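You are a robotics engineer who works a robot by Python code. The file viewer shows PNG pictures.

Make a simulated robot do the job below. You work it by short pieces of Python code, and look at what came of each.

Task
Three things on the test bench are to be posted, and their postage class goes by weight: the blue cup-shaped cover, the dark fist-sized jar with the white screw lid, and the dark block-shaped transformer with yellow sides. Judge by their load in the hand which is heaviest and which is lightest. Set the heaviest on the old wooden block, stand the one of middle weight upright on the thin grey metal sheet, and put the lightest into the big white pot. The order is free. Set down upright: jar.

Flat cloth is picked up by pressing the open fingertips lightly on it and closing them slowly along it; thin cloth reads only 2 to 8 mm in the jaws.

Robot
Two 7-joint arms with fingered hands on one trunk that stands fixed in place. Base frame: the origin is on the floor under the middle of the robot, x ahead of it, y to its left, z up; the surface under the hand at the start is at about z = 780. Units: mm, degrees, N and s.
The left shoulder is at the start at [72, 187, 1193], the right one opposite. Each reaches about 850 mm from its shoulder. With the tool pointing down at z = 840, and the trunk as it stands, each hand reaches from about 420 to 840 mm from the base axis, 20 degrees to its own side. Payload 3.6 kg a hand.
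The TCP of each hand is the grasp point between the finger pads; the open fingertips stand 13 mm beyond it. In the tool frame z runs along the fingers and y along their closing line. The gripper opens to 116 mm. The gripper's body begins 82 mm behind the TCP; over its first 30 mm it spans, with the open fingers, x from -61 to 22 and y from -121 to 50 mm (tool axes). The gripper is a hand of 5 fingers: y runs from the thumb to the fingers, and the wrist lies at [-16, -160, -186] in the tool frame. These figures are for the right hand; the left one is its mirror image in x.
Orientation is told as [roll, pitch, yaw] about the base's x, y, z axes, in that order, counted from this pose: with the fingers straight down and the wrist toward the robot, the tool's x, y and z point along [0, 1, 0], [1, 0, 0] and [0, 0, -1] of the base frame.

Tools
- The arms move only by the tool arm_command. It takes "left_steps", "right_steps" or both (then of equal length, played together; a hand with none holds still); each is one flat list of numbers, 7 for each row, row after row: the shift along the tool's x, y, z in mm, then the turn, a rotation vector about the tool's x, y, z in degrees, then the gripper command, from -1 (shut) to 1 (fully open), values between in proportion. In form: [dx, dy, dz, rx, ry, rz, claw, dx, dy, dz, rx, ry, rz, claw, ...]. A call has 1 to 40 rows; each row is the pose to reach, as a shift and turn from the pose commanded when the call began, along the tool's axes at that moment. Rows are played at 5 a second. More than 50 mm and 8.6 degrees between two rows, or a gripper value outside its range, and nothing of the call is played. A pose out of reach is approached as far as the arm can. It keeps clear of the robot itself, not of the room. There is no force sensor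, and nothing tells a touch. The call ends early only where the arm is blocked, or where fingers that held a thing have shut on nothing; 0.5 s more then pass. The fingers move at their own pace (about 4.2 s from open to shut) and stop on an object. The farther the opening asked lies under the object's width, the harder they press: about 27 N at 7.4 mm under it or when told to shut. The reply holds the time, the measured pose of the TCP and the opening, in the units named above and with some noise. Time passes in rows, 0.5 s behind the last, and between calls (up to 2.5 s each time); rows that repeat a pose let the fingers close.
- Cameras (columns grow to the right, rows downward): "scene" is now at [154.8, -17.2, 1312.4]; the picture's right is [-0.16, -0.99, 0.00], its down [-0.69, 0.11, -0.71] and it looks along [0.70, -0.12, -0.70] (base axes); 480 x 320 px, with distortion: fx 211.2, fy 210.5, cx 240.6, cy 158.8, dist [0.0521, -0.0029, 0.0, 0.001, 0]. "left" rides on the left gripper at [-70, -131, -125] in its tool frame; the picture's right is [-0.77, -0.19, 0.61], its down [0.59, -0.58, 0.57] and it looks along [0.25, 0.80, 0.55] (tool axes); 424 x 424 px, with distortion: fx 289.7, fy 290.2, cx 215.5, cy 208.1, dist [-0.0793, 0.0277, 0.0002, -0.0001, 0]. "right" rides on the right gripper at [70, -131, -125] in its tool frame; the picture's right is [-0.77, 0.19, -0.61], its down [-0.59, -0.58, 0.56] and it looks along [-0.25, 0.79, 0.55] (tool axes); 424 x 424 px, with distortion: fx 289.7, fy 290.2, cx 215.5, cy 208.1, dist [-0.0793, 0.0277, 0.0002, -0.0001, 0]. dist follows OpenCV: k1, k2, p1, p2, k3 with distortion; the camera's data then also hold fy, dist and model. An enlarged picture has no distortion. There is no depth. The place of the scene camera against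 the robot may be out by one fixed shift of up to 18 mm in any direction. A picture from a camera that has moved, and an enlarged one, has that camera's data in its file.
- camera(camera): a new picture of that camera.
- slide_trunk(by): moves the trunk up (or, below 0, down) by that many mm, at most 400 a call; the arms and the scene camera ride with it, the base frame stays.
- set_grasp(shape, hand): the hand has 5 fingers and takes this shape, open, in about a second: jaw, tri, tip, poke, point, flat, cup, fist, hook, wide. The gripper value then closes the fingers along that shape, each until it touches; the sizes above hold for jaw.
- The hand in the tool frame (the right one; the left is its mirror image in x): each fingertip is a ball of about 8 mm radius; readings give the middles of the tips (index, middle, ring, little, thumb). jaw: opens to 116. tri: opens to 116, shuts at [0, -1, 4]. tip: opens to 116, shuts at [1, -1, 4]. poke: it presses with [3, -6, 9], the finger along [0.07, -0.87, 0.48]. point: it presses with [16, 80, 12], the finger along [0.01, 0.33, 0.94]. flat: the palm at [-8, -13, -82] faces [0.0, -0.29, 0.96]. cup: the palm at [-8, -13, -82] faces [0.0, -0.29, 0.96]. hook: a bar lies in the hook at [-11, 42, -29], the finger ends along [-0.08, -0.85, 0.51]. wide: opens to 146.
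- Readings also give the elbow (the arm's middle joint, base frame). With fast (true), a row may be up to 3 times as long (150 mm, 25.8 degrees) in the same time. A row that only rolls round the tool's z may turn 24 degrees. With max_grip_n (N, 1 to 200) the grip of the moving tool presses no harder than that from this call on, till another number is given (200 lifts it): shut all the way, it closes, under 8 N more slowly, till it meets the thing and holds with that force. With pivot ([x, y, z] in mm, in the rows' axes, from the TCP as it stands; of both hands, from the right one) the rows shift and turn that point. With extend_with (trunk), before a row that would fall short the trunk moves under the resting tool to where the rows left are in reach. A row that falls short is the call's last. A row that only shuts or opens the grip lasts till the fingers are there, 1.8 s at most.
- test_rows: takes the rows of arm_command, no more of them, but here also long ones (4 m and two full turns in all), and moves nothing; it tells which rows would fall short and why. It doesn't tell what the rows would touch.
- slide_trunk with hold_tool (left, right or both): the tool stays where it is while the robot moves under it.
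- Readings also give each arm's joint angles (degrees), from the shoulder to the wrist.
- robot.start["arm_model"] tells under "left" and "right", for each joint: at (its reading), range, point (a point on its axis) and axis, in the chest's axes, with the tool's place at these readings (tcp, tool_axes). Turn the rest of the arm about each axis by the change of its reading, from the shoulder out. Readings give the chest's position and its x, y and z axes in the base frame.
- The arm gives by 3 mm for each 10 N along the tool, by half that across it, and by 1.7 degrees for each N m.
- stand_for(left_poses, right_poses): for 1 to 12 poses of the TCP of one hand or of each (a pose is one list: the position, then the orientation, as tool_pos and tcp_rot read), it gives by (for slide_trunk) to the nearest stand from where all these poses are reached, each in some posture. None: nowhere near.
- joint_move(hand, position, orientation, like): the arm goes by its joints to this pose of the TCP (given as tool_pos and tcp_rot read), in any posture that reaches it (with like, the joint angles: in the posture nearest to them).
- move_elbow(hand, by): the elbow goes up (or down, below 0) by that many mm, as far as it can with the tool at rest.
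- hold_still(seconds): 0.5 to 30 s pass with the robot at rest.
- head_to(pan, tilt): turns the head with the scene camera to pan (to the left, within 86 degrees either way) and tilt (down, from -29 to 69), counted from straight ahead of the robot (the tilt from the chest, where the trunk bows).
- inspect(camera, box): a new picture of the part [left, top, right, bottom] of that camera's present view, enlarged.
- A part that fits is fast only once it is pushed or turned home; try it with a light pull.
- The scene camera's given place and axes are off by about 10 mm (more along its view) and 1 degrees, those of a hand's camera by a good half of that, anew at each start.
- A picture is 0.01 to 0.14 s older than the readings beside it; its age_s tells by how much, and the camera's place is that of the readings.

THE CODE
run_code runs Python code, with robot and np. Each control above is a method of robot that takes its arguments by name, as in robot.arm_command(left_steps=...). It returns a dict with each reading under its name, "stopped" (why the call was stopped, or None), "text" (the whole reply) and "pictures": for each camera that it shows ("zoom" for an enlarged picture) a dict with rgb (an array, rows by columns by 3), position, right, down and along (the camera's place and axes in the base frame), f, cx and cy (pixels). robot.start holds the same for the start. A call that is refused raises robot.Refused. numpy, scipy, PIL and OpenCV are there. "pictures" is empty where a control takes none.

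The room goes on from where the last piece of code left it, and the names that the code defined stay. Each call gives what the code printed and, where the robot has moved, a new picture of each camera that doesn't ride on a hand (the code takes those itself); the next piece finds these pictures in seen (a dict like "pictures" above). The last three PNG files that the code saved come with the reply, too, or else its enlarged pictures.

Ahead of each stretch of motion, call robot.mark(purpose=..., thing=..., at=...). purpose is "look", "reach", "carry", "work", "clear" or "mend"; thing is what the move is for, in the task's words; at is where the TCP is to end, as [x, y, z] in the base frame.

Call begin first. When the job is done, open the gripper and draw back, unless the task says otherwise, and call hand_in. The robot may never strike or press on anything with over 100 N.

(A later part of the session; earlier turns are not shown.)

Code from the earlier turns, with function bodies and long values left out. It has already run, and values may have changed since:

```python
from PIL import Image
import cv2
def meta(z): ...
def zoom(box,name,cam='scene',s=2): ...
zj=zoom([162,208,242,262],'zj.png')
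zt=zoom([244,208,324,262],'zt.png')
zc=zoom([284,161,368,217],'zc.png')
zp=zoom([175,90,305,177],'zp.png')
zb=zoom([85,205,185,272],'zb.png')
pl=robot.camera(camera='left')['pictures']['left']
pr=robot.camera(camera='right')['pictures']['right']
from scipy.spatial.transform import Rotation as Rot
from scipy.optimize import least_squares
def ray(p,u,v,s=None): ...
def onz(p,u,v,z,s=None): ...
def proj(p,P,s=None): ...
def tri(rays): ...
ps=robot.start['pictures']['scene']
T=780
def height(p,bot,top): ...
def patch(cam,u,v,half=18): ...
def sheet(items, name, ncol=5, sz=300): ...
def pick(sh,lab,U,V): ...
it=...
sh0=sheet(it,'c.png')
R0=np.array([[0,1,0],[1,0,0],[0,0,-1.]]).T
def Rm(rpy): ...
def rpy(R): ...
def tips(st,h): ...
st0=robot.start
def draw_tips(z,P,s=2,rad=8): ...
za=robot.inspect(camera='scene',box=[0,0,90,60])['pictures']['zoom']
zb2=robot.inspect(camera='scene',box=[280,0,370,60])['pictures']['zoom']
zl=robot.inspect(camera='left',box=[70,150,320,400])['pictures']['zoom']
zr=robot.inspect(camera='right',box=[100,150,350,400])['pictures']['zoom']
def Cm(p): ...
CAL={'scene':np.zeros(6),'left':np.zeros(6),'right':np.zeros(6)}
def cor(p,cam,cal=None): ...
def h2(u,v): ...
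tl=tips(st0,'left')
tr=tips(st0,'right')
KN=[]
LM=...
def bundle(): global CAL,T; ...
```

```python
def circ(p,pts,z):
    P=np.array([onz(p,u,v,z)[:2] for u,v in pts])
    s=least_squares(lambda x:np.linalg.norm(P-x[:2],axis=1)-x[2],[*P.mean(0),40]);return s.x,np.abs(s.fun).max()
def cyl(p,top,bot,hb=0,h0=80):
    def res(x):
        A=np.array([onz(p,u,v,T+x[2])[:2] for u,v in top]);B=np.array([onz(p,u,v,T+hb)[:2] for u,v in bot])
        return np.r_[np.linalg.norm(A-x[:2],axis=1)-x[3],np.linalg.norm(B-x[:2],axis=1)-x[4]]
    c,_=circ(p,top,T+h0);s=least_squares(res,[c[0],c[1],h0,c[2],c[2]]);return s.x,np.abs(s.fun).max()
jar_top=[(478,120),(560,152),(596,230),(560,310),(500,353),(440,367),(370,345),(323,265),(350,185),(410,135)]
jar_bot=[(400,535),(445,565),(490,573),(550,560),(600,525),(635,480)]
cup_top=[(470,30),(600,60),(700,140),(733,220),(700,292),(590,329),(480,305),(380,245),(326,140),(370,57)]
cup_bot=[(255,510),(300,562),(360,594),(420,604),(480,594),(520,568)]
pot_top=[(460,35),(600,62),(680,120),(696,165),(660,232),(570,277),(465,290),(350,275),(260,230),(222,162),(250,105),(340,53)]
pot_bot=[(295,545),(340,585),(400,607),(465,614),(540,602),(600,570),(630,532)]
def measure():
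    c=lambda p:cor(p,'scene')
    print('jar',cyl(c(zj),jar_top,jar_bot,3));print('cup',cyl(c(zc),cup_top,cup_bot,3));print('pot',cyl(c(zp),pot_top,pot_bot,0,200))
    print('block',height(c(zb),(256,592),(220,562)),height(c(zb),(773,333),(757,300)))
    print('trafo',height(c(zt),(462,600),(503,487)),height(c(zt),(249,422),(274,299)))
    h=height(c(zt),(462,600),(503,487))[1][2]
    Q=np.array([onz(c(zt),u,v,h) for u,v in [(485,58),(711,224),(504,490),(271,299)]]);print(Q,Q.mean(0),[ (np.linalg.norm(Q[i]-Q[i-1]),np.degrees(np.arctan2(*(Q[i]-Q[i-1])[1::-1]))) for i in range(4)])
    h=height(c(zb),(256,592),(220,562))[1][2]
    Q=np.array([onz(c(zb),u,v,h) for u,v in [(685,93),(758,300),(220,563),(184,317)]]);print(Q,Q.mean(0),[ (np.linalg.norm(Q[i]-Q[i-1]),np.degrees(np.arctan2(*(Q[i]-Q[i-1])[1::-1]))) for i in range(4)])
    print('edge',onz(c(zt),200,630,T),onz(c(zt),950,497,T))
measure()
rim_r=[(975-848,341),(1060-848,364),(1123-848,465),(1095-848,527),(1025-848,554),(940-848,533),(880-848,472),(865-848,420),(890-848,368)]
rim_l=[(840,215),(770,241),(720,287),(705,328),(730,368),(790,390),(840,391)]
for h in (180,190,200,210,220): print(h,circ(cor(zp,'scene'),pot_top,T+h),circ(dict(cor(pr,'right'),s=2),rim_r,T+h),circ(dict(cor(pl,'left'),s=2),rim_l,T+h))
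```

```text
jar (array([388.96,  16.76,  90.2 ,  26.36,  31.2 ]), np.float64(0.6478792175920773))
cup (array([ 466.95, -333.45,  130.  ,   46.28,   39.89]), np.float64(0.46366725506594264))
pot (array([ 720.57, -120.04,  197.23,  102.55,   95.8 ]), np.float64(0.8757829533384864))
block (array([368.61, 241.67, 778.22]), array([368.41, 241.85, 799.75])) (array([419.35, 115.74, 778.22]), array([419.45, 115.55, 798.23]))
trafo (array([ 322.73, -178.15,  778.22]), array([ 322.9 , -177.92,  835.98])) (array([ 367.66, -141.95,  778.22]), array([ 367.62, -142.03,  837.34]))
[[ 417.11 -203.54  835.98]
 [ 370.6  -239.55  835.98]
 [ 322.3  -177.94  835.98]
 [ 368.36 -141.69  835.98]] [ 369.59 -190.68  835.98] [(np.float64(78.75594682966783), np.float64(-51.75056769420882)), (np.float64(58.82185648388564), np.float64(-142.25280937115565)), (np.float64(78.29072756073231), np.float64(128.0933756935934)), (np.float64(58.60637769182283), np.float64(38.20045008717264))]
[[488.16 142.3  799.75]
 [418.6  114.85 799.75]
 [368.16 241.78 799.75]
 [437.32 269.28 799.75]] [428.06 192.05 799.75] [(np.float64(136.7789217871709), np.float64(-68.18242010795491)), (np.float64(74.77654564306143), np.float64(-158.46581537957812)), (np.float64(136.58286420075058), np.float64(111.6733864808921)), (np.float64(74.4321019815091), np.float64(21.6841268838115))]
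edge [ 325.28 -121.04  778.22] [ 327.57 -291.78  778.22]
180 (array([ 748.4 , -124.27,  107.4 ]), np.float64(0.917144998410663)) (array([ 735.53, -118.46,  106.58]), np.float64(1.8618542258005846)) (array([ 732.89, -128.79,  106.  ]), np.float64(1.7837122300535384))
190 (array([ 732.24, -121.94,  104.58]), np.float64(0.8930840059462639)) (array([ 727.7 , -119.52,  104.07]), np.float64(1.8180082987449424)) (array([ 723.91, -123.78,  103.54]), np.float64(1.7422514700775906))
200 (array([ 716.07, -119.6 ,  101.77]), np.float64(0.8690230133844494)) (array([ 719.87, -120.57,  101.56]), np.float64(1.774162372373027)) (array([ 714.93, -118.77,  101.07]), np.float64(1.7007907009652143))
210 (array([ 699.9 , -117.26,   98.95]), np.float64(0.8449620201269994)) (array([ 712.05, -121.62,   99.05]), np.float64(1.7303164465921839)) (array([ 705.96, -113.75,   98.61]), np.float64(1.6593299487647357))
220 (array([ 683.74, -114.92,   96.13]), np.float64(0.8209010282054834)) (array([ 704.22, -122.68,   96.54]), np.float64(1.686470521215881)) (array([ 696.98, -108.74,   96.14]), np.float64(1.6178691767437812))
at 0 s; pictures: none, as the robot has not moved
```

```python
from scipy.spatial.transform import Slerp
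from scipy.interpolate import PchipInterpolator
CMD={h:[np.array(st0[h+'_tool_pos']),Rm([0,0,0]),1.0] for h in ('left','right')}
def path(h,wps,n=None,vmax=42,wmax=7,blend=True):
    """wps: list of (pos,rpy,claw). smooth eased path through them; returns list of (pos,R,claw)"""
    P=[CMD[h][0]]+[np.array(w[0],float) for w in wps];E=[rpy(CMD[h][1])]+[np.array(w[1],float) for w in wps];G=[CMD[h][2]]+[w[2] for w in wps]
    d=[max(np.linalg.norm(P[i+1]-P[i])/vmax,np.degrees(Rot.from_matrix(Rm(E[i]).T@Rm(E[i+1])).magnitude())/wmax,1e-3) for i in range(len(wps))]
    s=np.r_[0,np.cumsum(d)];f=PchipInterpolator(s,np.c_[P,E,G])
    if n is None: n=int(np.ceil(s[-1]*1.12))+3
    w=np.minimum(1,np.minimum(np.arange(1,n+1)/2.5,np.arange(n,0,-1)/3.2));u=np.cumsum(w)/w.sum()*s[-1]
    return [(v[:3],Rm(v[3:6]),float(np.clip(v[6],-1,1))) for v in f(u)]
def rows(h,pp):
    p0,R,_=CMD[h];o=[]
    for p,Rr,g in pp: o+=list(R.T@(p-p0))+list(np.degrees(Rot.from_matrix(R.T@Rr).as_rotvec()))+[g]
    return [float(x) for x in o]
LOG=[]
def brief(r):
    print('t',r.get('clock'),'stopped',r['stopped'],'chest',r.get('chest position'))
    for h in ('left','right'): print(h,r[h+'_tool_pos'],r[h+'_tcp_rot'],'w',r[h+'_gripper_width'],'q',r[h+'_joint angles'],'el',r[h+'_elbow'],'| cmd',CMD[h][0],rpy(CMD[h][1]))
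def go(left=None,right=None,test=False,n=None,**kw):
    W={h:w for h,w in (('left',left),('right',right)) if w}
    pk={k:kw.pop(k) for k in ('vmax','wmax') if k in kw}
    n=n or max(len(path(h,w,**pk)) for h,w in W.items())
    PP={h:path(h,w,n,**pk) for h,w in W.items()}
    a={h+'_steps':rows(h,pp) for h,pp in PP.items()}
    if test:
        print(n,{h:round(max(np.linalg.norm(pp[i][0]-pp[i-1][0]) for i in range(1,n)),1) for h,pp in PP.items()},robot.test_rows(**a)['text']);return
    r=robot.arm_command(**a,**kw)
    for h,pp in PP.items(): CMD[h]=list(pp[-1])
    LOG.append(r);brief(r);return r
print(robot.stand_for(left_poses=[[372,-189,814,0,0,-52],[372,-189,920,0,0,-52],[428,192,835,0,0,-65],[389,17,835,0,0,-45],[620,160,837,0,0,-20]],right_poses=[[467,-333,885,0,0,30],[720,-120,1115,0,0,30],[720,-120,890,0,0,30]])['text'])
go(left=[((385,-150,990),(0,0,-46),1),((367.2,-192.5,880),(0,0,-52),1)],right=[((472,-325,1040),(0,0,26),1),((467,-333.5,950),(0,0,30),1)],test=True)
```

```text
by: 0.0
18 {'left': np.float64(37.2), 'right': np.float64(22.4)} every row is in reach
left fingertips at the last pose, as now bent (base frame): [[401.0, -250.0, 876.0], [416.0, -238.0, 876.0], [430.0, -227.0, 881.0], [443.0, -217.0, 901.0], [326.0, -140.0, 877.0]]
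right fingertips at the last pose, as now bent (base frame): [[519.0, -292.0, 945.0], [529.0, -309.0, 945.0], [538.0, -324.0, 950.0], [546.0, -338.0, 970.0], [409.0, -367.0, 946.0]]
at 0 s; pictures: scene
```

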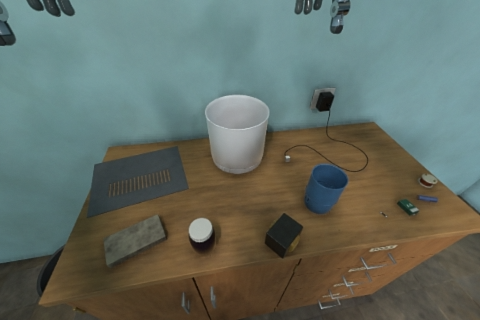

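```python
robot.mark(purpose='reach',thing='dark block-shaped transformer (left hand) and blue cup-shaped cover (right hand)',at=[367.2,-192.5,880])
r=go(left=[((385,-150,990),(0,0,-46),1),((367.2,-192.5,880),(0,0,-52),1)],right=[((472,-325,1040),(0,0,26),1),((467,-333.5,950),(0,0,30),1)])
print(r['text']);print(r['pictures'].keys())
def snap():
    return {c:robot.camera(camera=c)['pictures'][c] for c in ('scene','left','right')}
def ring(c,rad,z,n=40): a=np.linspace(0,2*np.pi,n);return np.c_[c[0]+rad*np.cos(a),c[1]+rad*np.sin(a),np.full(n,z)]
def rect(c,L,W,yaw,z):
    u=np.array([np.cos(np.radians(yaw)),np.sin(np.radians(yaw))]);v=np.array([-u[1],u[0]])
    return np.array([[*(np.array(c[:2])+a*L/2*u+b*W/2*v),z] for a,b in [(1,1),(1,-1),(-1,-1),(-1,1),(1,1)]])
MODEL={'trafo':rect((369.6,-190.7),78.5,58.7,-51.8,836),'cup':ring((467,-333.5),46.3,908.2),'jar':ring((389,16.8),26.4,868.4),'pot':ring((720.6,-120),102.5,975.4),'block':rect((428,192),136.7,74.5,-68.3,799.5)}
def overlay(p,cam,s=2,st=None):
    q=cor(p,cam);im=cv2.resize(p['rgb'],None,fx=s,fy=s,interpolation=cv2.INTER_CUBIC)
    for P in MODEL.values():
        c=(P-q['position'])@Cm(q)
        if (c[:,2]>20).all() and (np.abs(c[:,:2]/c[:,2:])<1.6).all(): cv2.polylines(im,[proj(q,P,s).round().astype(np.int32)],False,(255,255,0),1)
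    if st:
        for h in ('left','right'):
            if cam not in ('scene',h): continue
            for X in tips(st,h):
                uv=proj(q,X,s)[0];cv2.circle(im,(int(uv[0]),int(uv[1])),2,(255,0,0),-1)
    return im
def show(S,st=None):
    Image.fromarray(overlay(S['scene'],'scene',3,st)).save('s.png')
    Image.fromarray(np.hstack([overlay(S[c],c,2,st) for c in ('left','right')])).save('h.png')
S1=snap();st1=r;show(S1,r)
```

```text
t 4.7 stopped None chest [30.8, -1.4, 1176.9]
left [367.7, -192.7, 880.3] [0.1, 0.3, -51.9] w 115.8 q [70.0, 23.3, -78.7, 121.3, 23.6, -69.4, 64.6] el [352.3, 222.7, 1060.2] | cmd [ 367.2 -192.5  880. ] [  0.   0. -52.]
right [467.7, -333.2, 950.7] [-0.2, -0.1, 30.0] w 115.9 q [3.3, 57.6, 20.7, 115.2, 78.1, -70.9, -15.8] el [76.2, -458.5, 1014.2] | cmd [ 467.  -333.5  950. ] [ 0.  0. 30.]
clock: 4.7
left_tool_pos: [367.7, -192.7, 880.3]
left_tcp_rot: [0.1, 0.3, -51.9]
left_gripper_width: 115.8
left_shape: jaw
left_fingertips: [[-8.8, 65.9, 5.4], [9.9, 65.6, 5.3], [27.9, 66.3, 0.3], [44.0, 65.8, -20.1], [-0.3, -66.7, 3.8]]
left_joint angles: [70.0, 23.3, -78.7, 121.3, 23.6, -69.4, 64.6]
left_elbow: [352.3, 222.7, 1060.2]
right_tool_pos: [467.7, -333.2, 950.7]
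right_tcp_rot: [-0.2, -0.1, 30.0]
right_gripper_width: 115.9
right_shape: jaw
right_fingertips: [[8.5, 65.6, 4.7], [-9.8, 66.7, 5.2], [-27.7, 65.3, 0.2], [-44.0, 65.9, -20.5], [-0.7, -66.9, 3.7]]
right_joint angles: [3.3, 57.6, 20.7, 115.2, 78.1, -70.9, -15.8]
right_elbow: [76.2, -458.5, 1014.2]
left joints allow a turn about the tool's z of: [30.0, -80.0]
right joints allow a turn about the tool's z of: [70.0, -90.0]
trunk travel left (down, up): [-370.0, 392.0]
chest position: [30.8, -1.4, 1176.9]
chest axes: [[0.995, 0.0001, -0.0999], [0.0, 1.0, 0.0003], [0.0999, -0.0003, 0.995]]
head pan, tilt: [-9.3, 44.4]
dict_keys([])
at 5 s; pictures: scene, s.png, h.png
```

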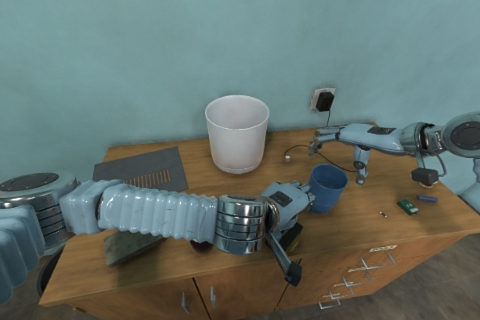

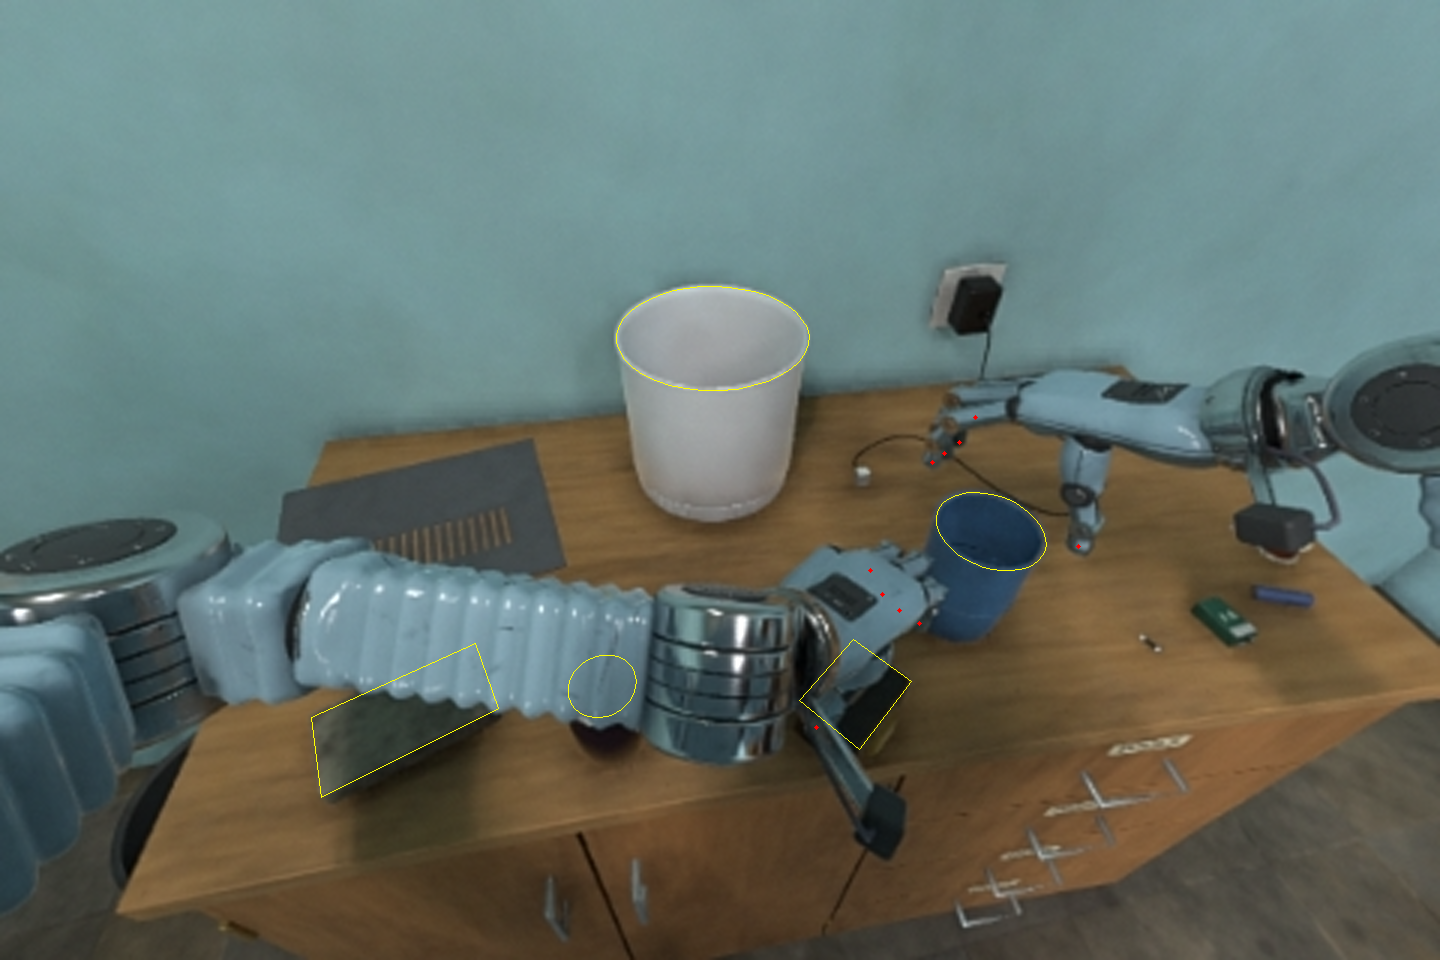

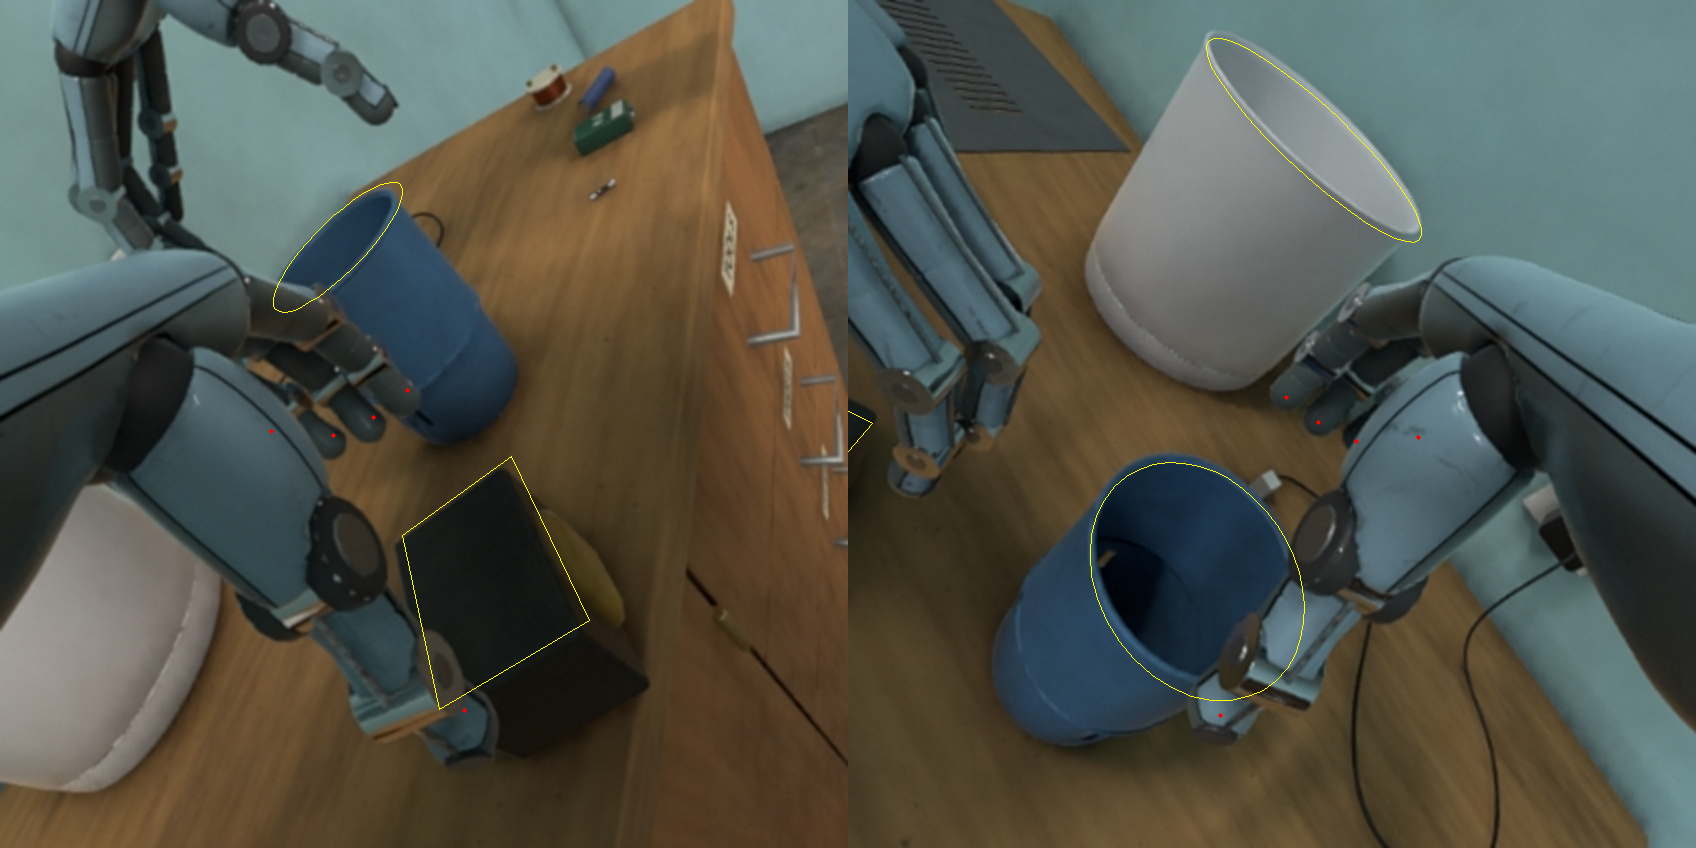

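```python
def readings(n):
    return [robot.hold_still(seconds=0.5) for i in range(n)]
def arr(RS,h): return np.array([list(r[h+'_tool_pos'])+list(r[h+'_tcp_rot'])+list(r[h+'_joint angles']) for r in RS])
def tiles(cam,boxes): return [robot.inspect(camera=cam,box=b)['pictures']['zoom'] for b in boxes]
robot.mark(purpose='look',thing='empty-hand baseline for judging the load of the transformer and the cover',at=[367.2,-192.5,880])
B1=[st1]+readings(3)
for h in ('left','right'): print(arr(B1,h))
print([r['clock'] for r in B1],[r['chest position'] for r in B1])
BX={'scene':[[300,110,390,170],[380,110,470,170],[240,175,330,235],[255,235,345,295],[190,90,280,150]],
    'left':[[250,10,360,120],[314,100,424,210],[314,260,424,370],[0,310,110,420]],
    'right':[[20,0,130,110],[150,0,260,110],[110,100,220,210],[240,310,350,420],[0,310,110,420]]}
Z1={c:tiles(c,b) for c,b in BX.items()};S1=snap()
Image.fromarray(np.vstack([np.hstack([cv2.resize(z['rgb'],(380,380 if c!='scene' else 253)) for z in Z1[c]]) for c in Z1])).save('t.png')
```

```text
[[ 367.7 -192.7  880.3    0.1    0.3  -51.9   70.    23.3  -78.7  121.3   23.6  -69.4   64.6]
 [ 367.8 -192.7  880.3    0.1    0.3  -51.9   70.1   23.3  -78.7  121.3   23.6  -69.4   64.6]
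 [ 367.8 -192.7  880.3    0.1    0.3  -51.9   70.1   23.3  -78.7  121.3   23.6  -69.4   64.6]
 [ 367.7 -192.7  880.3    0.1    0.3  -51.9   70.1   23.3  -78.7  121.3   23.6  -69.4   64.6]]
[[ 467.7 -333.2  950.7   -0.2   -0.1   30.     3.3   57.6   20.7  115.2   78.1  -70.9  -15.8]
 [ 467.6 -333.3  950.7   -0.2   -0.1   30.     3.3   57.6   20.7  115.2   78.1  -71.   -15.8]
 [ 467.6 -333.3  950.6   -0.2   -0.1   30.     3.3   57.6   20.7  115.2   78.1  -71.   -15.8]
 [ 467.6 -333.3  950.6   -0.2   -0.1   30.     3.3   57.6   20.7  115.2   78.1  -71.   -15.8]]
[4.7, 5.2, 5.7, 6.2] [[30.8, -1.4, 1176.9], [30.8, -1.4, 1176.9], [30.8, -1.4, 1176.9], [30.8, -1.4, 1176.9]]
Traceback (most recent call last):
  File "code12", line 14, in <module>
    Image.fromarray(np.vstack([np.hstack([cv2.resize(z['rgb'],(380,380 if c!='scene' else 253)) for z in Z1[c]]) for c in Z1])).save('t.png')
                    ~~~~~~~~~^^^^^^^^^^^^^^^^^^^^^^^^^^^^^^^^^^^^^^^^^^^^^^^^^^^^^^^^^^^^^^^^^^^^^^^^^^^^^^^^^^^^^^^^^^^^^^^^^
ValueError: all the input array dimensions except for the concatenation axis must match exactly, but along dimension 1, the array at index 0 has size 1900 and the array at index 1 has size 1520
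at 6 s; pictures: scene, 063_zoom.png, 064_zoom.png, 065_zoom.png
```

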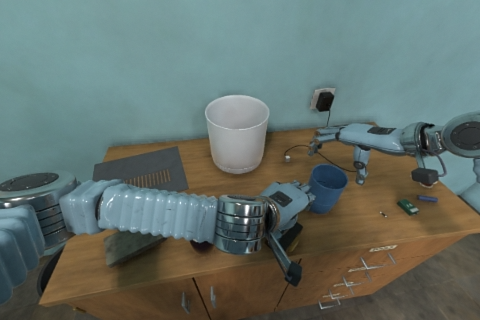

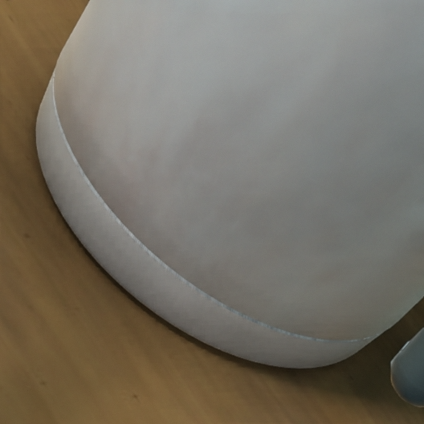

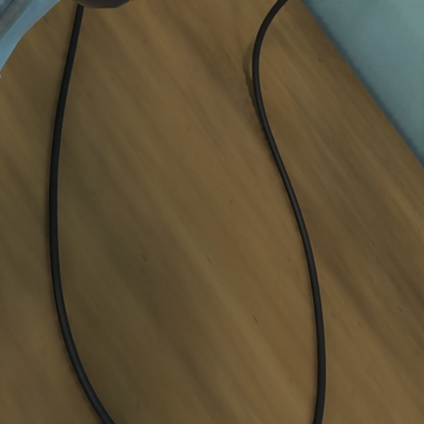

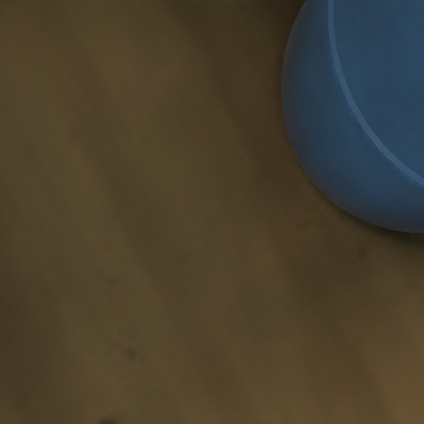

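```python
zl1=zoom([185,215,345,385],'zl.png','left');zr1=zoom([65,215,235,385],'zr.png','right');zl2=zoom([120,80,280,240],'zl2.png','left')
```

```text
at 6 s; pictures: zl.png, zr.png, zl2.png
```

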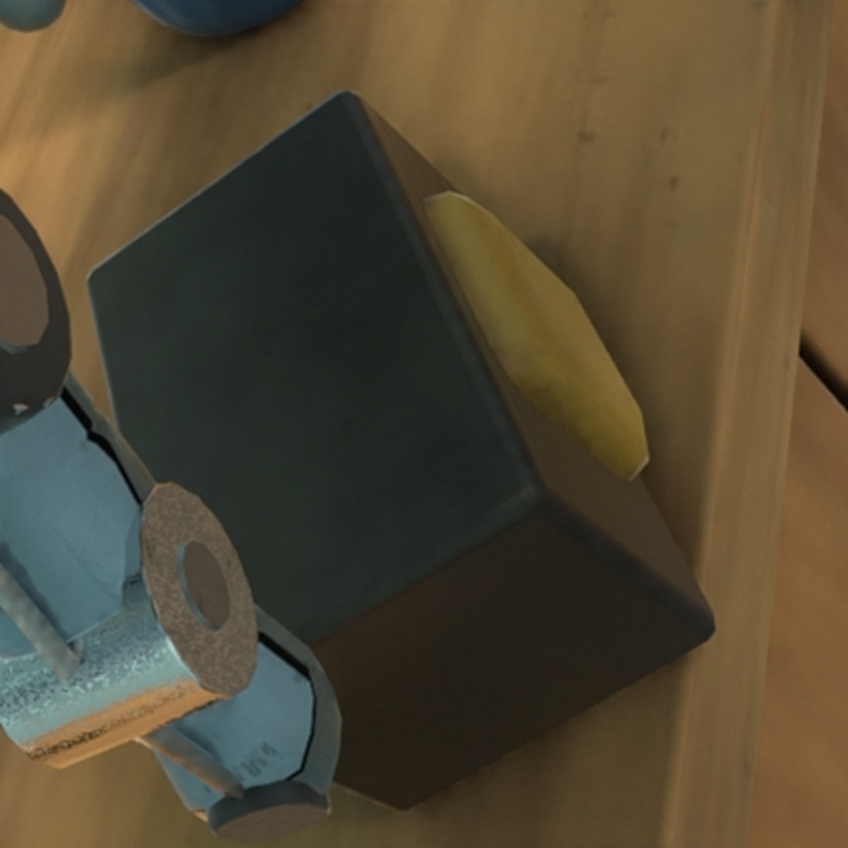

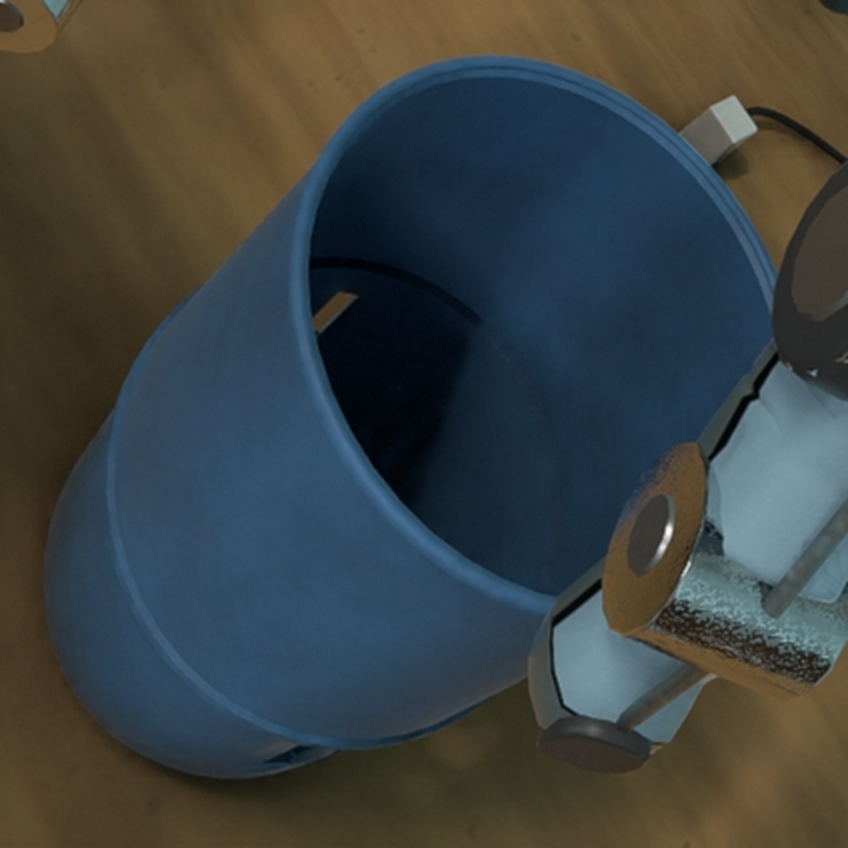

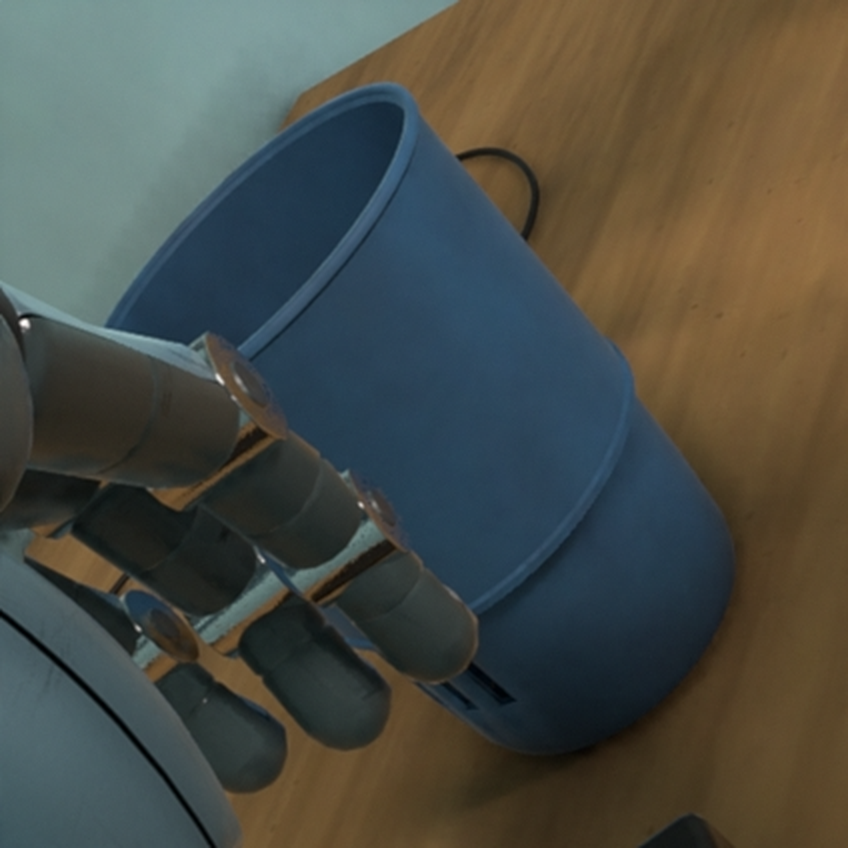

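```python
def h3(u,v): return (u+.5)/3-.5,(v+.5)/3-.5
LM['t1']=(None,[('scene',zt,*h2(485,59)),('left',zl1,*h2(86,275))])
LM['t2']=(None,[('scene',zt,*h2(710,224)),('left',zl1,*h2(350,88))])
LM['t3']=(None,[('scene',zt,*h2(504,487)),('left',zl1,*h2(538,496))])
LM['t4']=(0.5,[('scene',zt,*h2(463,601)),('left',zl1,*h2(717,633))])
LM['t5']=(0.5,[('scene',zt,*h2(248,422)),('left',zl1,*h2(404,811))])
LM['plug'][1].append(('right',zr1,*h2(734,118)))
LM['A'][1].append(('right',S1['right'],*h2(1131-848,151)))
LM['TR'][1].append(('left',zl2,*h2(301,93)))
t1=tips(st1,'right')
KN.append(('scene',S1['scene'],*h3(1080,543),t1[4],2));KN.append(('scene',S1['scene'],*h3(932,461),t1[0],2));KN.append(('left',S1['left'],*h2(374,104),t1[4],2))
PT=bundle();measure()
cr=[(490,55),(620,92),(720,180),(380,90),(310,180),(290,290),(320,420),(400,535),(500,600)]
cl=[(390,83),(300,120),(200,205),(120,303),(418,120),(385,215),(300,315)]
for z in (902,905,908,911): print(z,circ(cor(zc,'scene'),cup_top,z),circ(cor(zr1,'right'),cr,z),circ(cor(zl2,'left'),cl,z))
```

```text
cost 21.517594851830967 168 max 2.219567478886479
{'scene': array([ 17.34,  -3.1 , -31.07,   0.44,   0.31,  -0.23]), 'left': array([7.03, 6.46, 4.42, 0.48, 0.46, 0.36]), 'right': array([ 1.47,  3.63, -3.08, -0.5 , -0.17, -0.03])} 782.910869549007 sd [1.83 1.23 0.65 0.13 0.19 0.09 0.78 0.98 1.33 0.19 0.15 0.13 0.98 0.92 1.85 0.16 0.19 0.15 1.55]
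{'A': array([807.39, 108.78, 784.36]), 'B': array([584.16,  62.35, 784.36]), 'C': array([525.69, 343.71, 784.38]), 'D': array([748.82, 391.18, 784.47]), 'TL': array([843.09, 369.79, 782.98]), 'TR': array([ 843.43, -762.97,  782.99]), 'plug': array([ 662.26, -298.46,  800.29]), 'blk': array([492.47, 144.32, 800.47]), 't1': array([ 416.34, -198.47,  839.07]), 't2': array([ 370.78, -233.88,  838.39]), 't3': array([ 322.76, -172.49,  839.86]), 't4': array([ 323.12, -172.54,  783.44]), 't5': array([ 367.35, -137.64,  783.35])}
jar (array([390.17,  19.15,  88.46,  26.18,  30.83]), np.float64(0.6023838634371401))
cup (array([ 463.75, -327.7 ,  128.97,   45.85,   38.81]), np.float64(0.6659428143792994))
pot (array([ 718.44, -119.18,  195.7 ,  102.36,   94.73]), np.float64(1.4756266698268803))
block (array([372.  , 241.97, 782.91]), array([371.74, 242.2 , 804.04])) (array([421.32, 116.98, 782.91]), array([421.4 , 116.81, 802.51]))
trafo (array([ 323.05, -172.95,  782.91]), array([ 323.04, -172.96,  839.47])) (array([ 367.86, -137.59,  782.91]), array([ 367.73, -137.89,  840.76]))
[[ 416.35 -199.21  839.47]
 [ 369.85 -234.37  839.47]
 [ 322.44 -172.97  839.47]
 [ 368.44 -137.55  839.47]] [ 369.27 -186.02  839.47] [(np.float64(78.08597415330256), np.float64(-52.15541569220746)), (np.float64(58.293162183677076), np.float64(-142.91140209034538)), (np.float64(77.56827287708606), np.float64(127.66990597482857)), (np.float64(58.05214795991337), np.float64(37.59679241767654))]
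[[489.95 142.93 804.04]
 [420.52 116.12 804.04]
 [371.49 242.13 804.04]
 [440.46 269.11 804.04]] [430.6  192.57 804.04] [(np.float64(135.54051247179953), np.float64(-68.58515802952043)), (np.float64(74.41809021419333), np.float64(-158.88513378986013)), (np.float64(135.2216129120706), np.float64(111.2623877556609)), (np.float64(74.05730255442901), np.float64(21.36049896574191))]
edge [ 326.04 -116.56  782.91] [ 326.91 -285.19  782.91]
902 (array([ 471.35, -334.73,   46.91]), np.float64(0.5970531584348961)) (array([ 473.35, -329.89,   48.5 ]), np.float64(0.3948947451693243)) (array([ 484.1 , -339.91,   53.44]), np.float64(1.9289005048126668))
905 (array([ 469.01, -332.63,   46.58]), np.float64(0.592929638611821)) (array([ 470.68, -330.09,   47.67]), np.float64(0.3881308177900493)) (array([ 476.08, -333.19,   51.73]), np.float64(1.8671488737385076))
908 (array([ 466.66, -330.54,   46.26]), np.float64(0.5888061190732046)) (array([ 468.02, -330.29,   46.83]), np.float64(0.38136689023590975)) (array([ 468.06, -326.47,   50.02]), np.float64(1.8053972432391276))
911 (array([ 464.32, -328.44,   45.93]), np.float64(0.5846825995152827)) (array([ 465.35, -330.5 ,   46.  ]), np.float64(0.3746029618275273)) (array([ 460.04, -319.75,   48.31]), np.float64(1.7436456128516156))
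at 6 s; pictures: none, as the robot has not moved
```

```python
MODEL={'trafo':rect((369.4,-185.7),78,58.2,-52.2,839.3),'cup':ring((466,-329.5),46,910),'jar':ring((390.2,19.2),26.2,871.4),'pot':ring((718.5,-119.2),102.4,978.6),'block':rect((430.6,192.6),135.4,74.2,-68.6,803.5)}
robot.mark(purpose='reach',thing='dark block-shaped transformer (left hand) and blue cup-shaped cover (right hand)',at=[366.2,-188.2,816])
r=go(left=[((366.2,-188.2,855),(0,0,-52.2),1),((366.2,-188.2,816),(0,0,-52.2),1)],right=[((464.8,-327.5,927),(0,0,30),1),((464.8,-327.5,886),(0,0,30),1)],n=6)
S=snap();show(S,r)
```

```text
t 7.7 stopped None chest [31.0, -1.5, 1176.2]
left [366.5, -188.0, 816.0] [0.1, 0.3, -51.9] w 115.8 q [64.1, 22.8, -84.5, 116.0, 14.9, -63.2, 65.4] el [337.0, 228.3, 1027.2] | cmd [ 366.2 -188.2  816. ] [  0.    0.  -52.2]
right [464.3, -328.4, 885.9] [-0.1, -0.1, 30.0] w 115.9 q [-0.4, 51.8, 16.1, 113.4, 73.2, -65.2, -21.3] el [56.9, -445.8, 986.3] | cmd [ 464.8 -327.5  886. ] [ 0.  0. 30.]
at 8 s; pictures: scene, s.png, h.png
```

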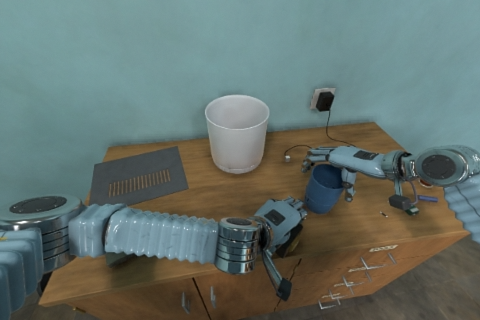

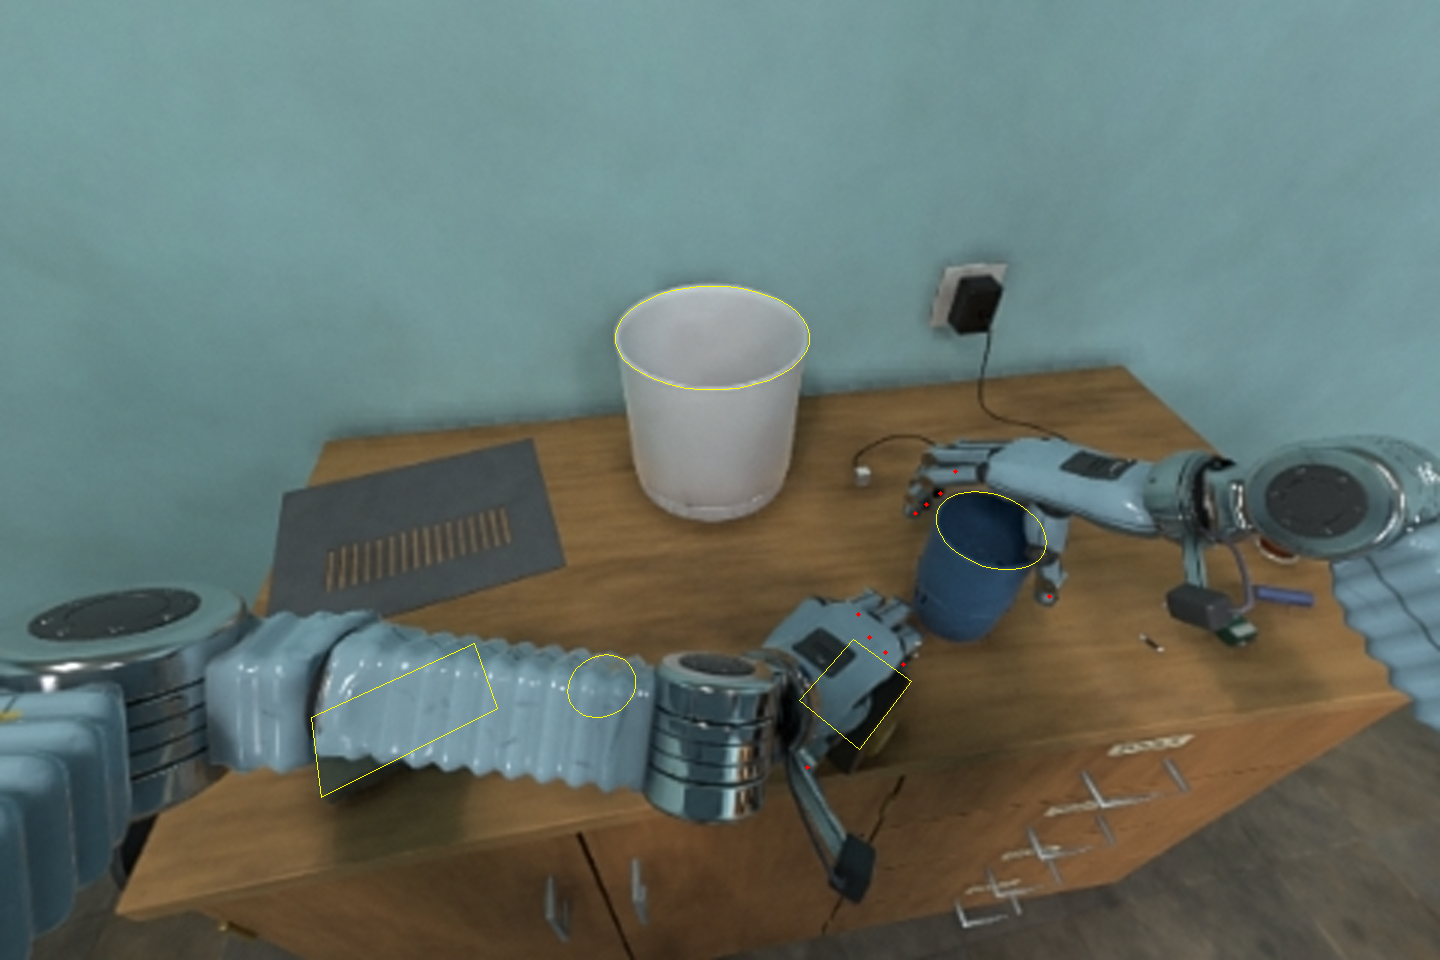

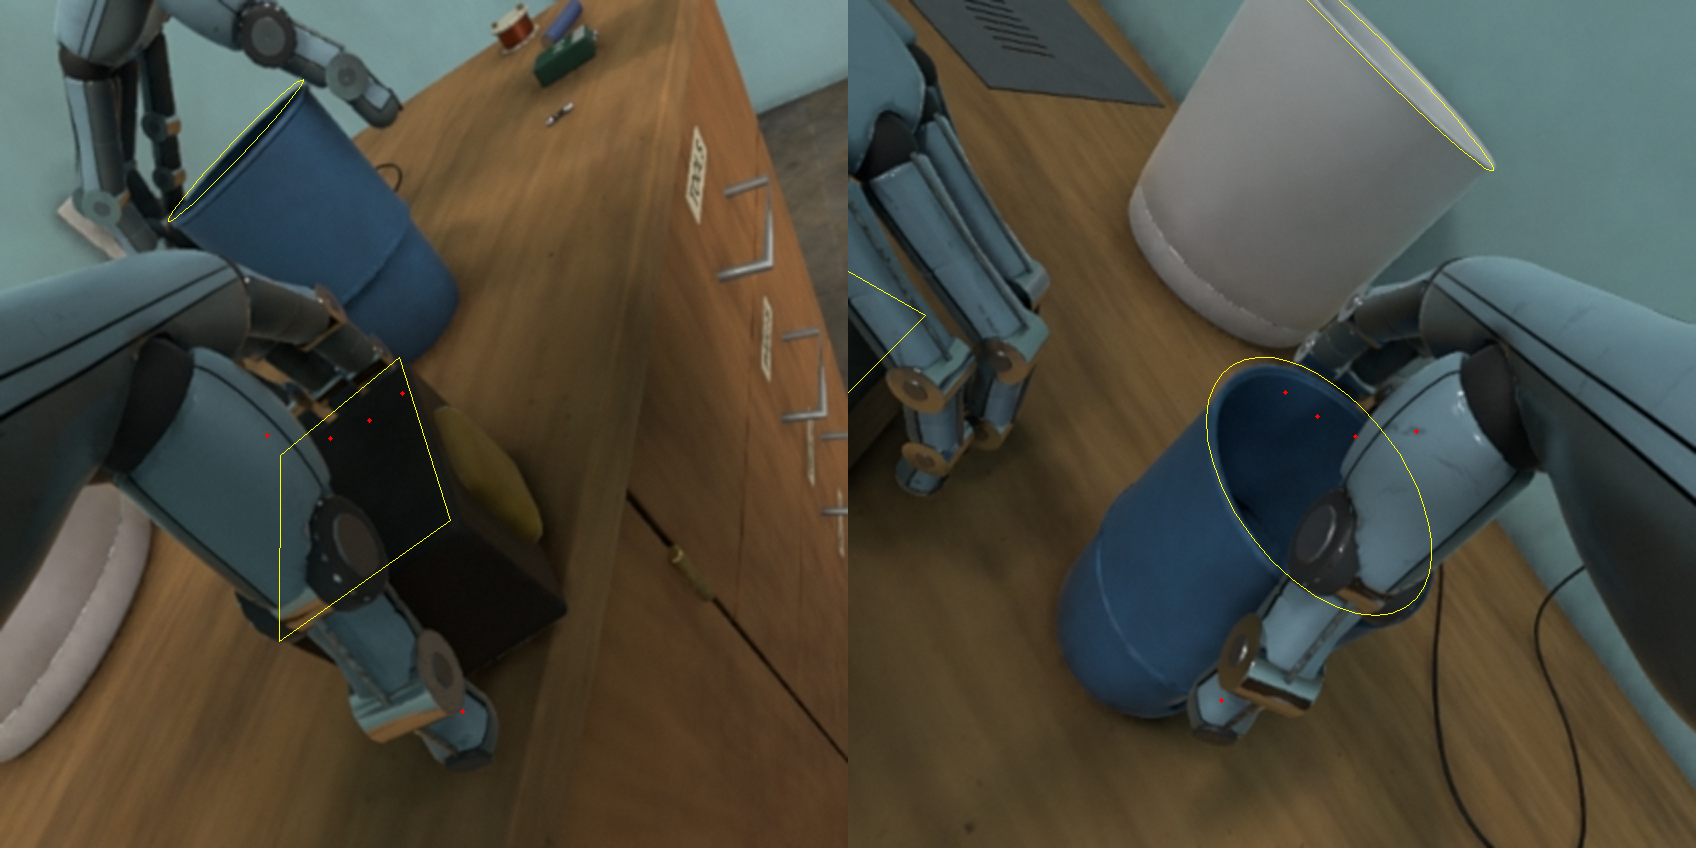

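```python
def claw(w): return 2*w/116-1
def grip(n=1,**W):
    kw={k:W.pop(k) for k in ('max_grip_n',) if k in W}
    r=robot.arm_command(**{h+'_steps':[0,0,0,0,0,0,float(claw(w))]*n for h,w in W.items()},**kw)
    for h,w in W.items(): CMD[h][2]=claw(w);print(h,r[h+'_fingertips'])
    LOG.append(r);brief(r);return r
r=grip(left=64,right=78)
S=snap();show(S,r)
```

```text
left [[-8.2, 47.7, 3.7], [10.0, 48.3, 4.9], [27.9, 47.7, 1.1], [44.6, 43.0, -16.9], [0.1, -49.4, 6.8]]
right [[9.4, 56.8, 4.6], [-10.2, 58.7, 4.9], [-28.3, 53.6, -1.1], [-43.2, 48.4, -16.0], [-0.1, -53.6, 4.1]]
t 9.4 stopped None chest [31.0, -1.4, 1176.2]
left [367.0, -188.2, 815.8] [0.2, -0.4, -52.0] w 88.5 q [63.6, 23.0, -84.6, 116.1, 13.7, -62.8, 65.6] el [334.6, 230.0, 1024.0] | cmd [ 366.2 -188.2  816. ] [  0.    0.  -52.2]
right [464.2, -328.2, 887.6] [-0.2, -0.4, 29.9] w 94.6 q [-0.4, 51.9, 16.2, 113.5, 73.2, -65.1, -21.3] el [56.9, -445.8, 986.3] | cmd [ 464.8 -327.5  886. ] [ 0.  0. 30.]
at 9 s; pictures: scene, s.png, h.png
```

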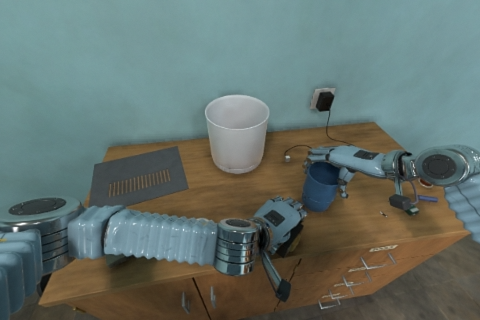

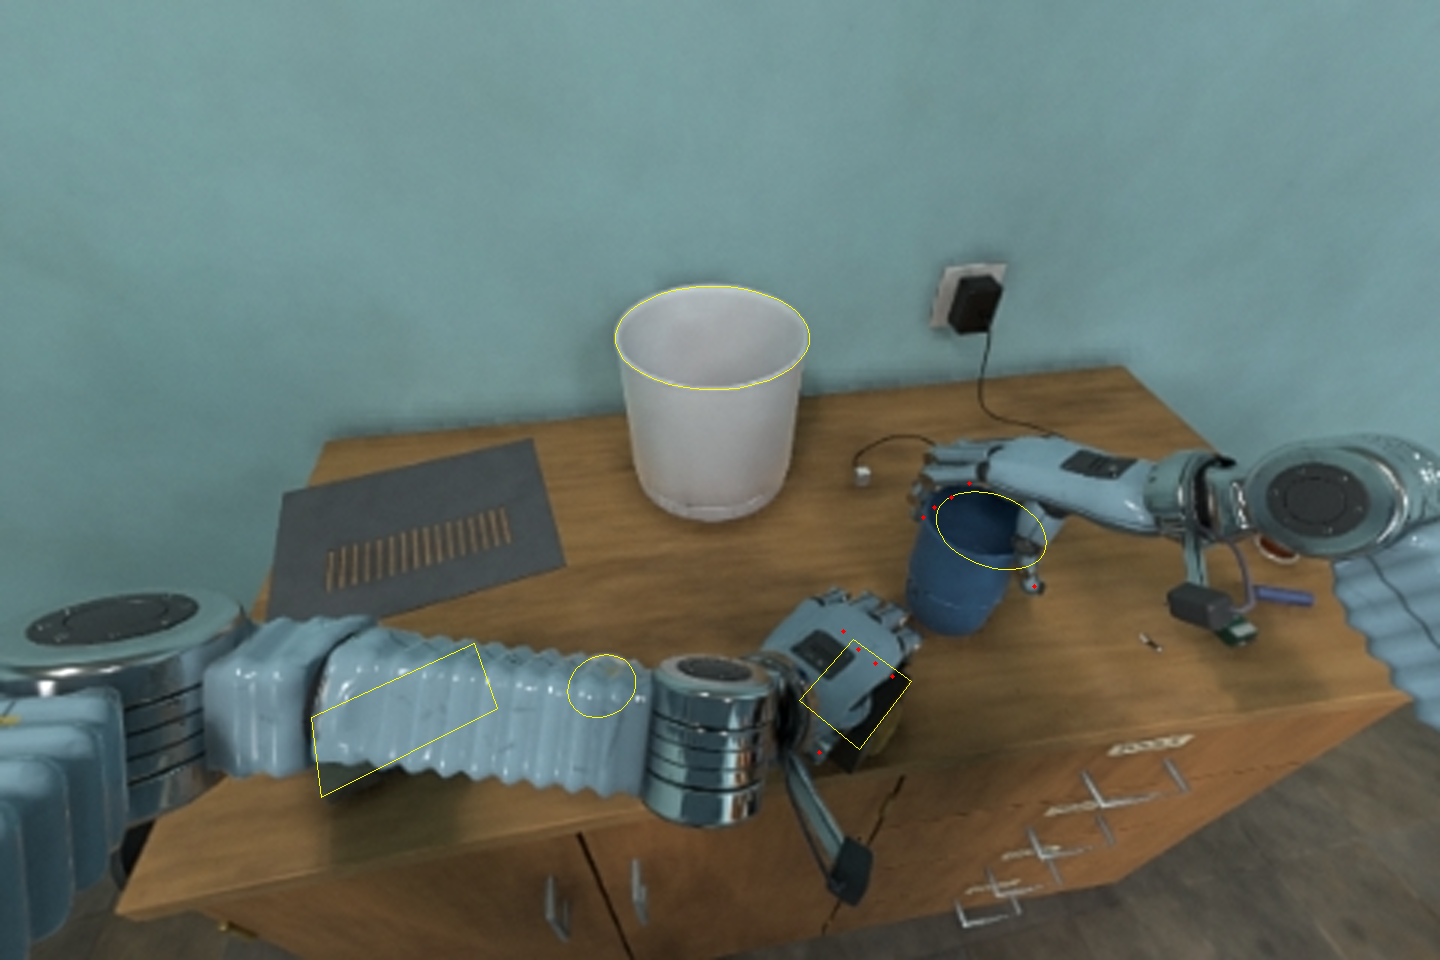

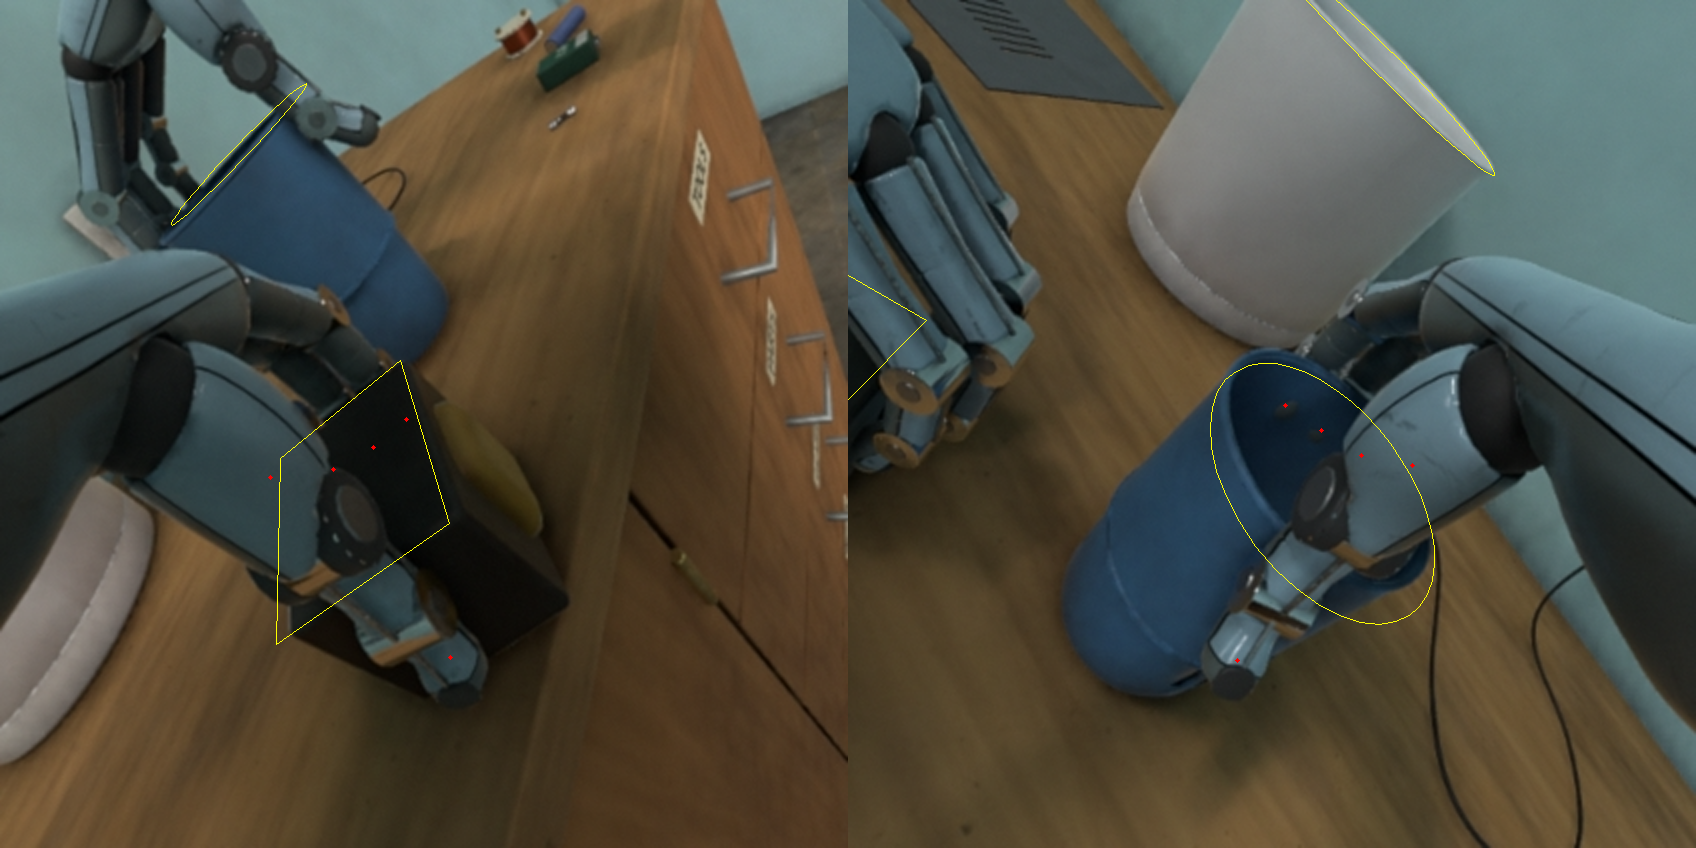

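```python
stg=r
a=zoom([20,0,210,190],'a.png','left');b=zoom([130,210,300,380],'b.png','left');c=zoom([290,140,380,215],'c.png','scene')
```

```text
at 9 s; pictures: a.png, b.png, c.png
```

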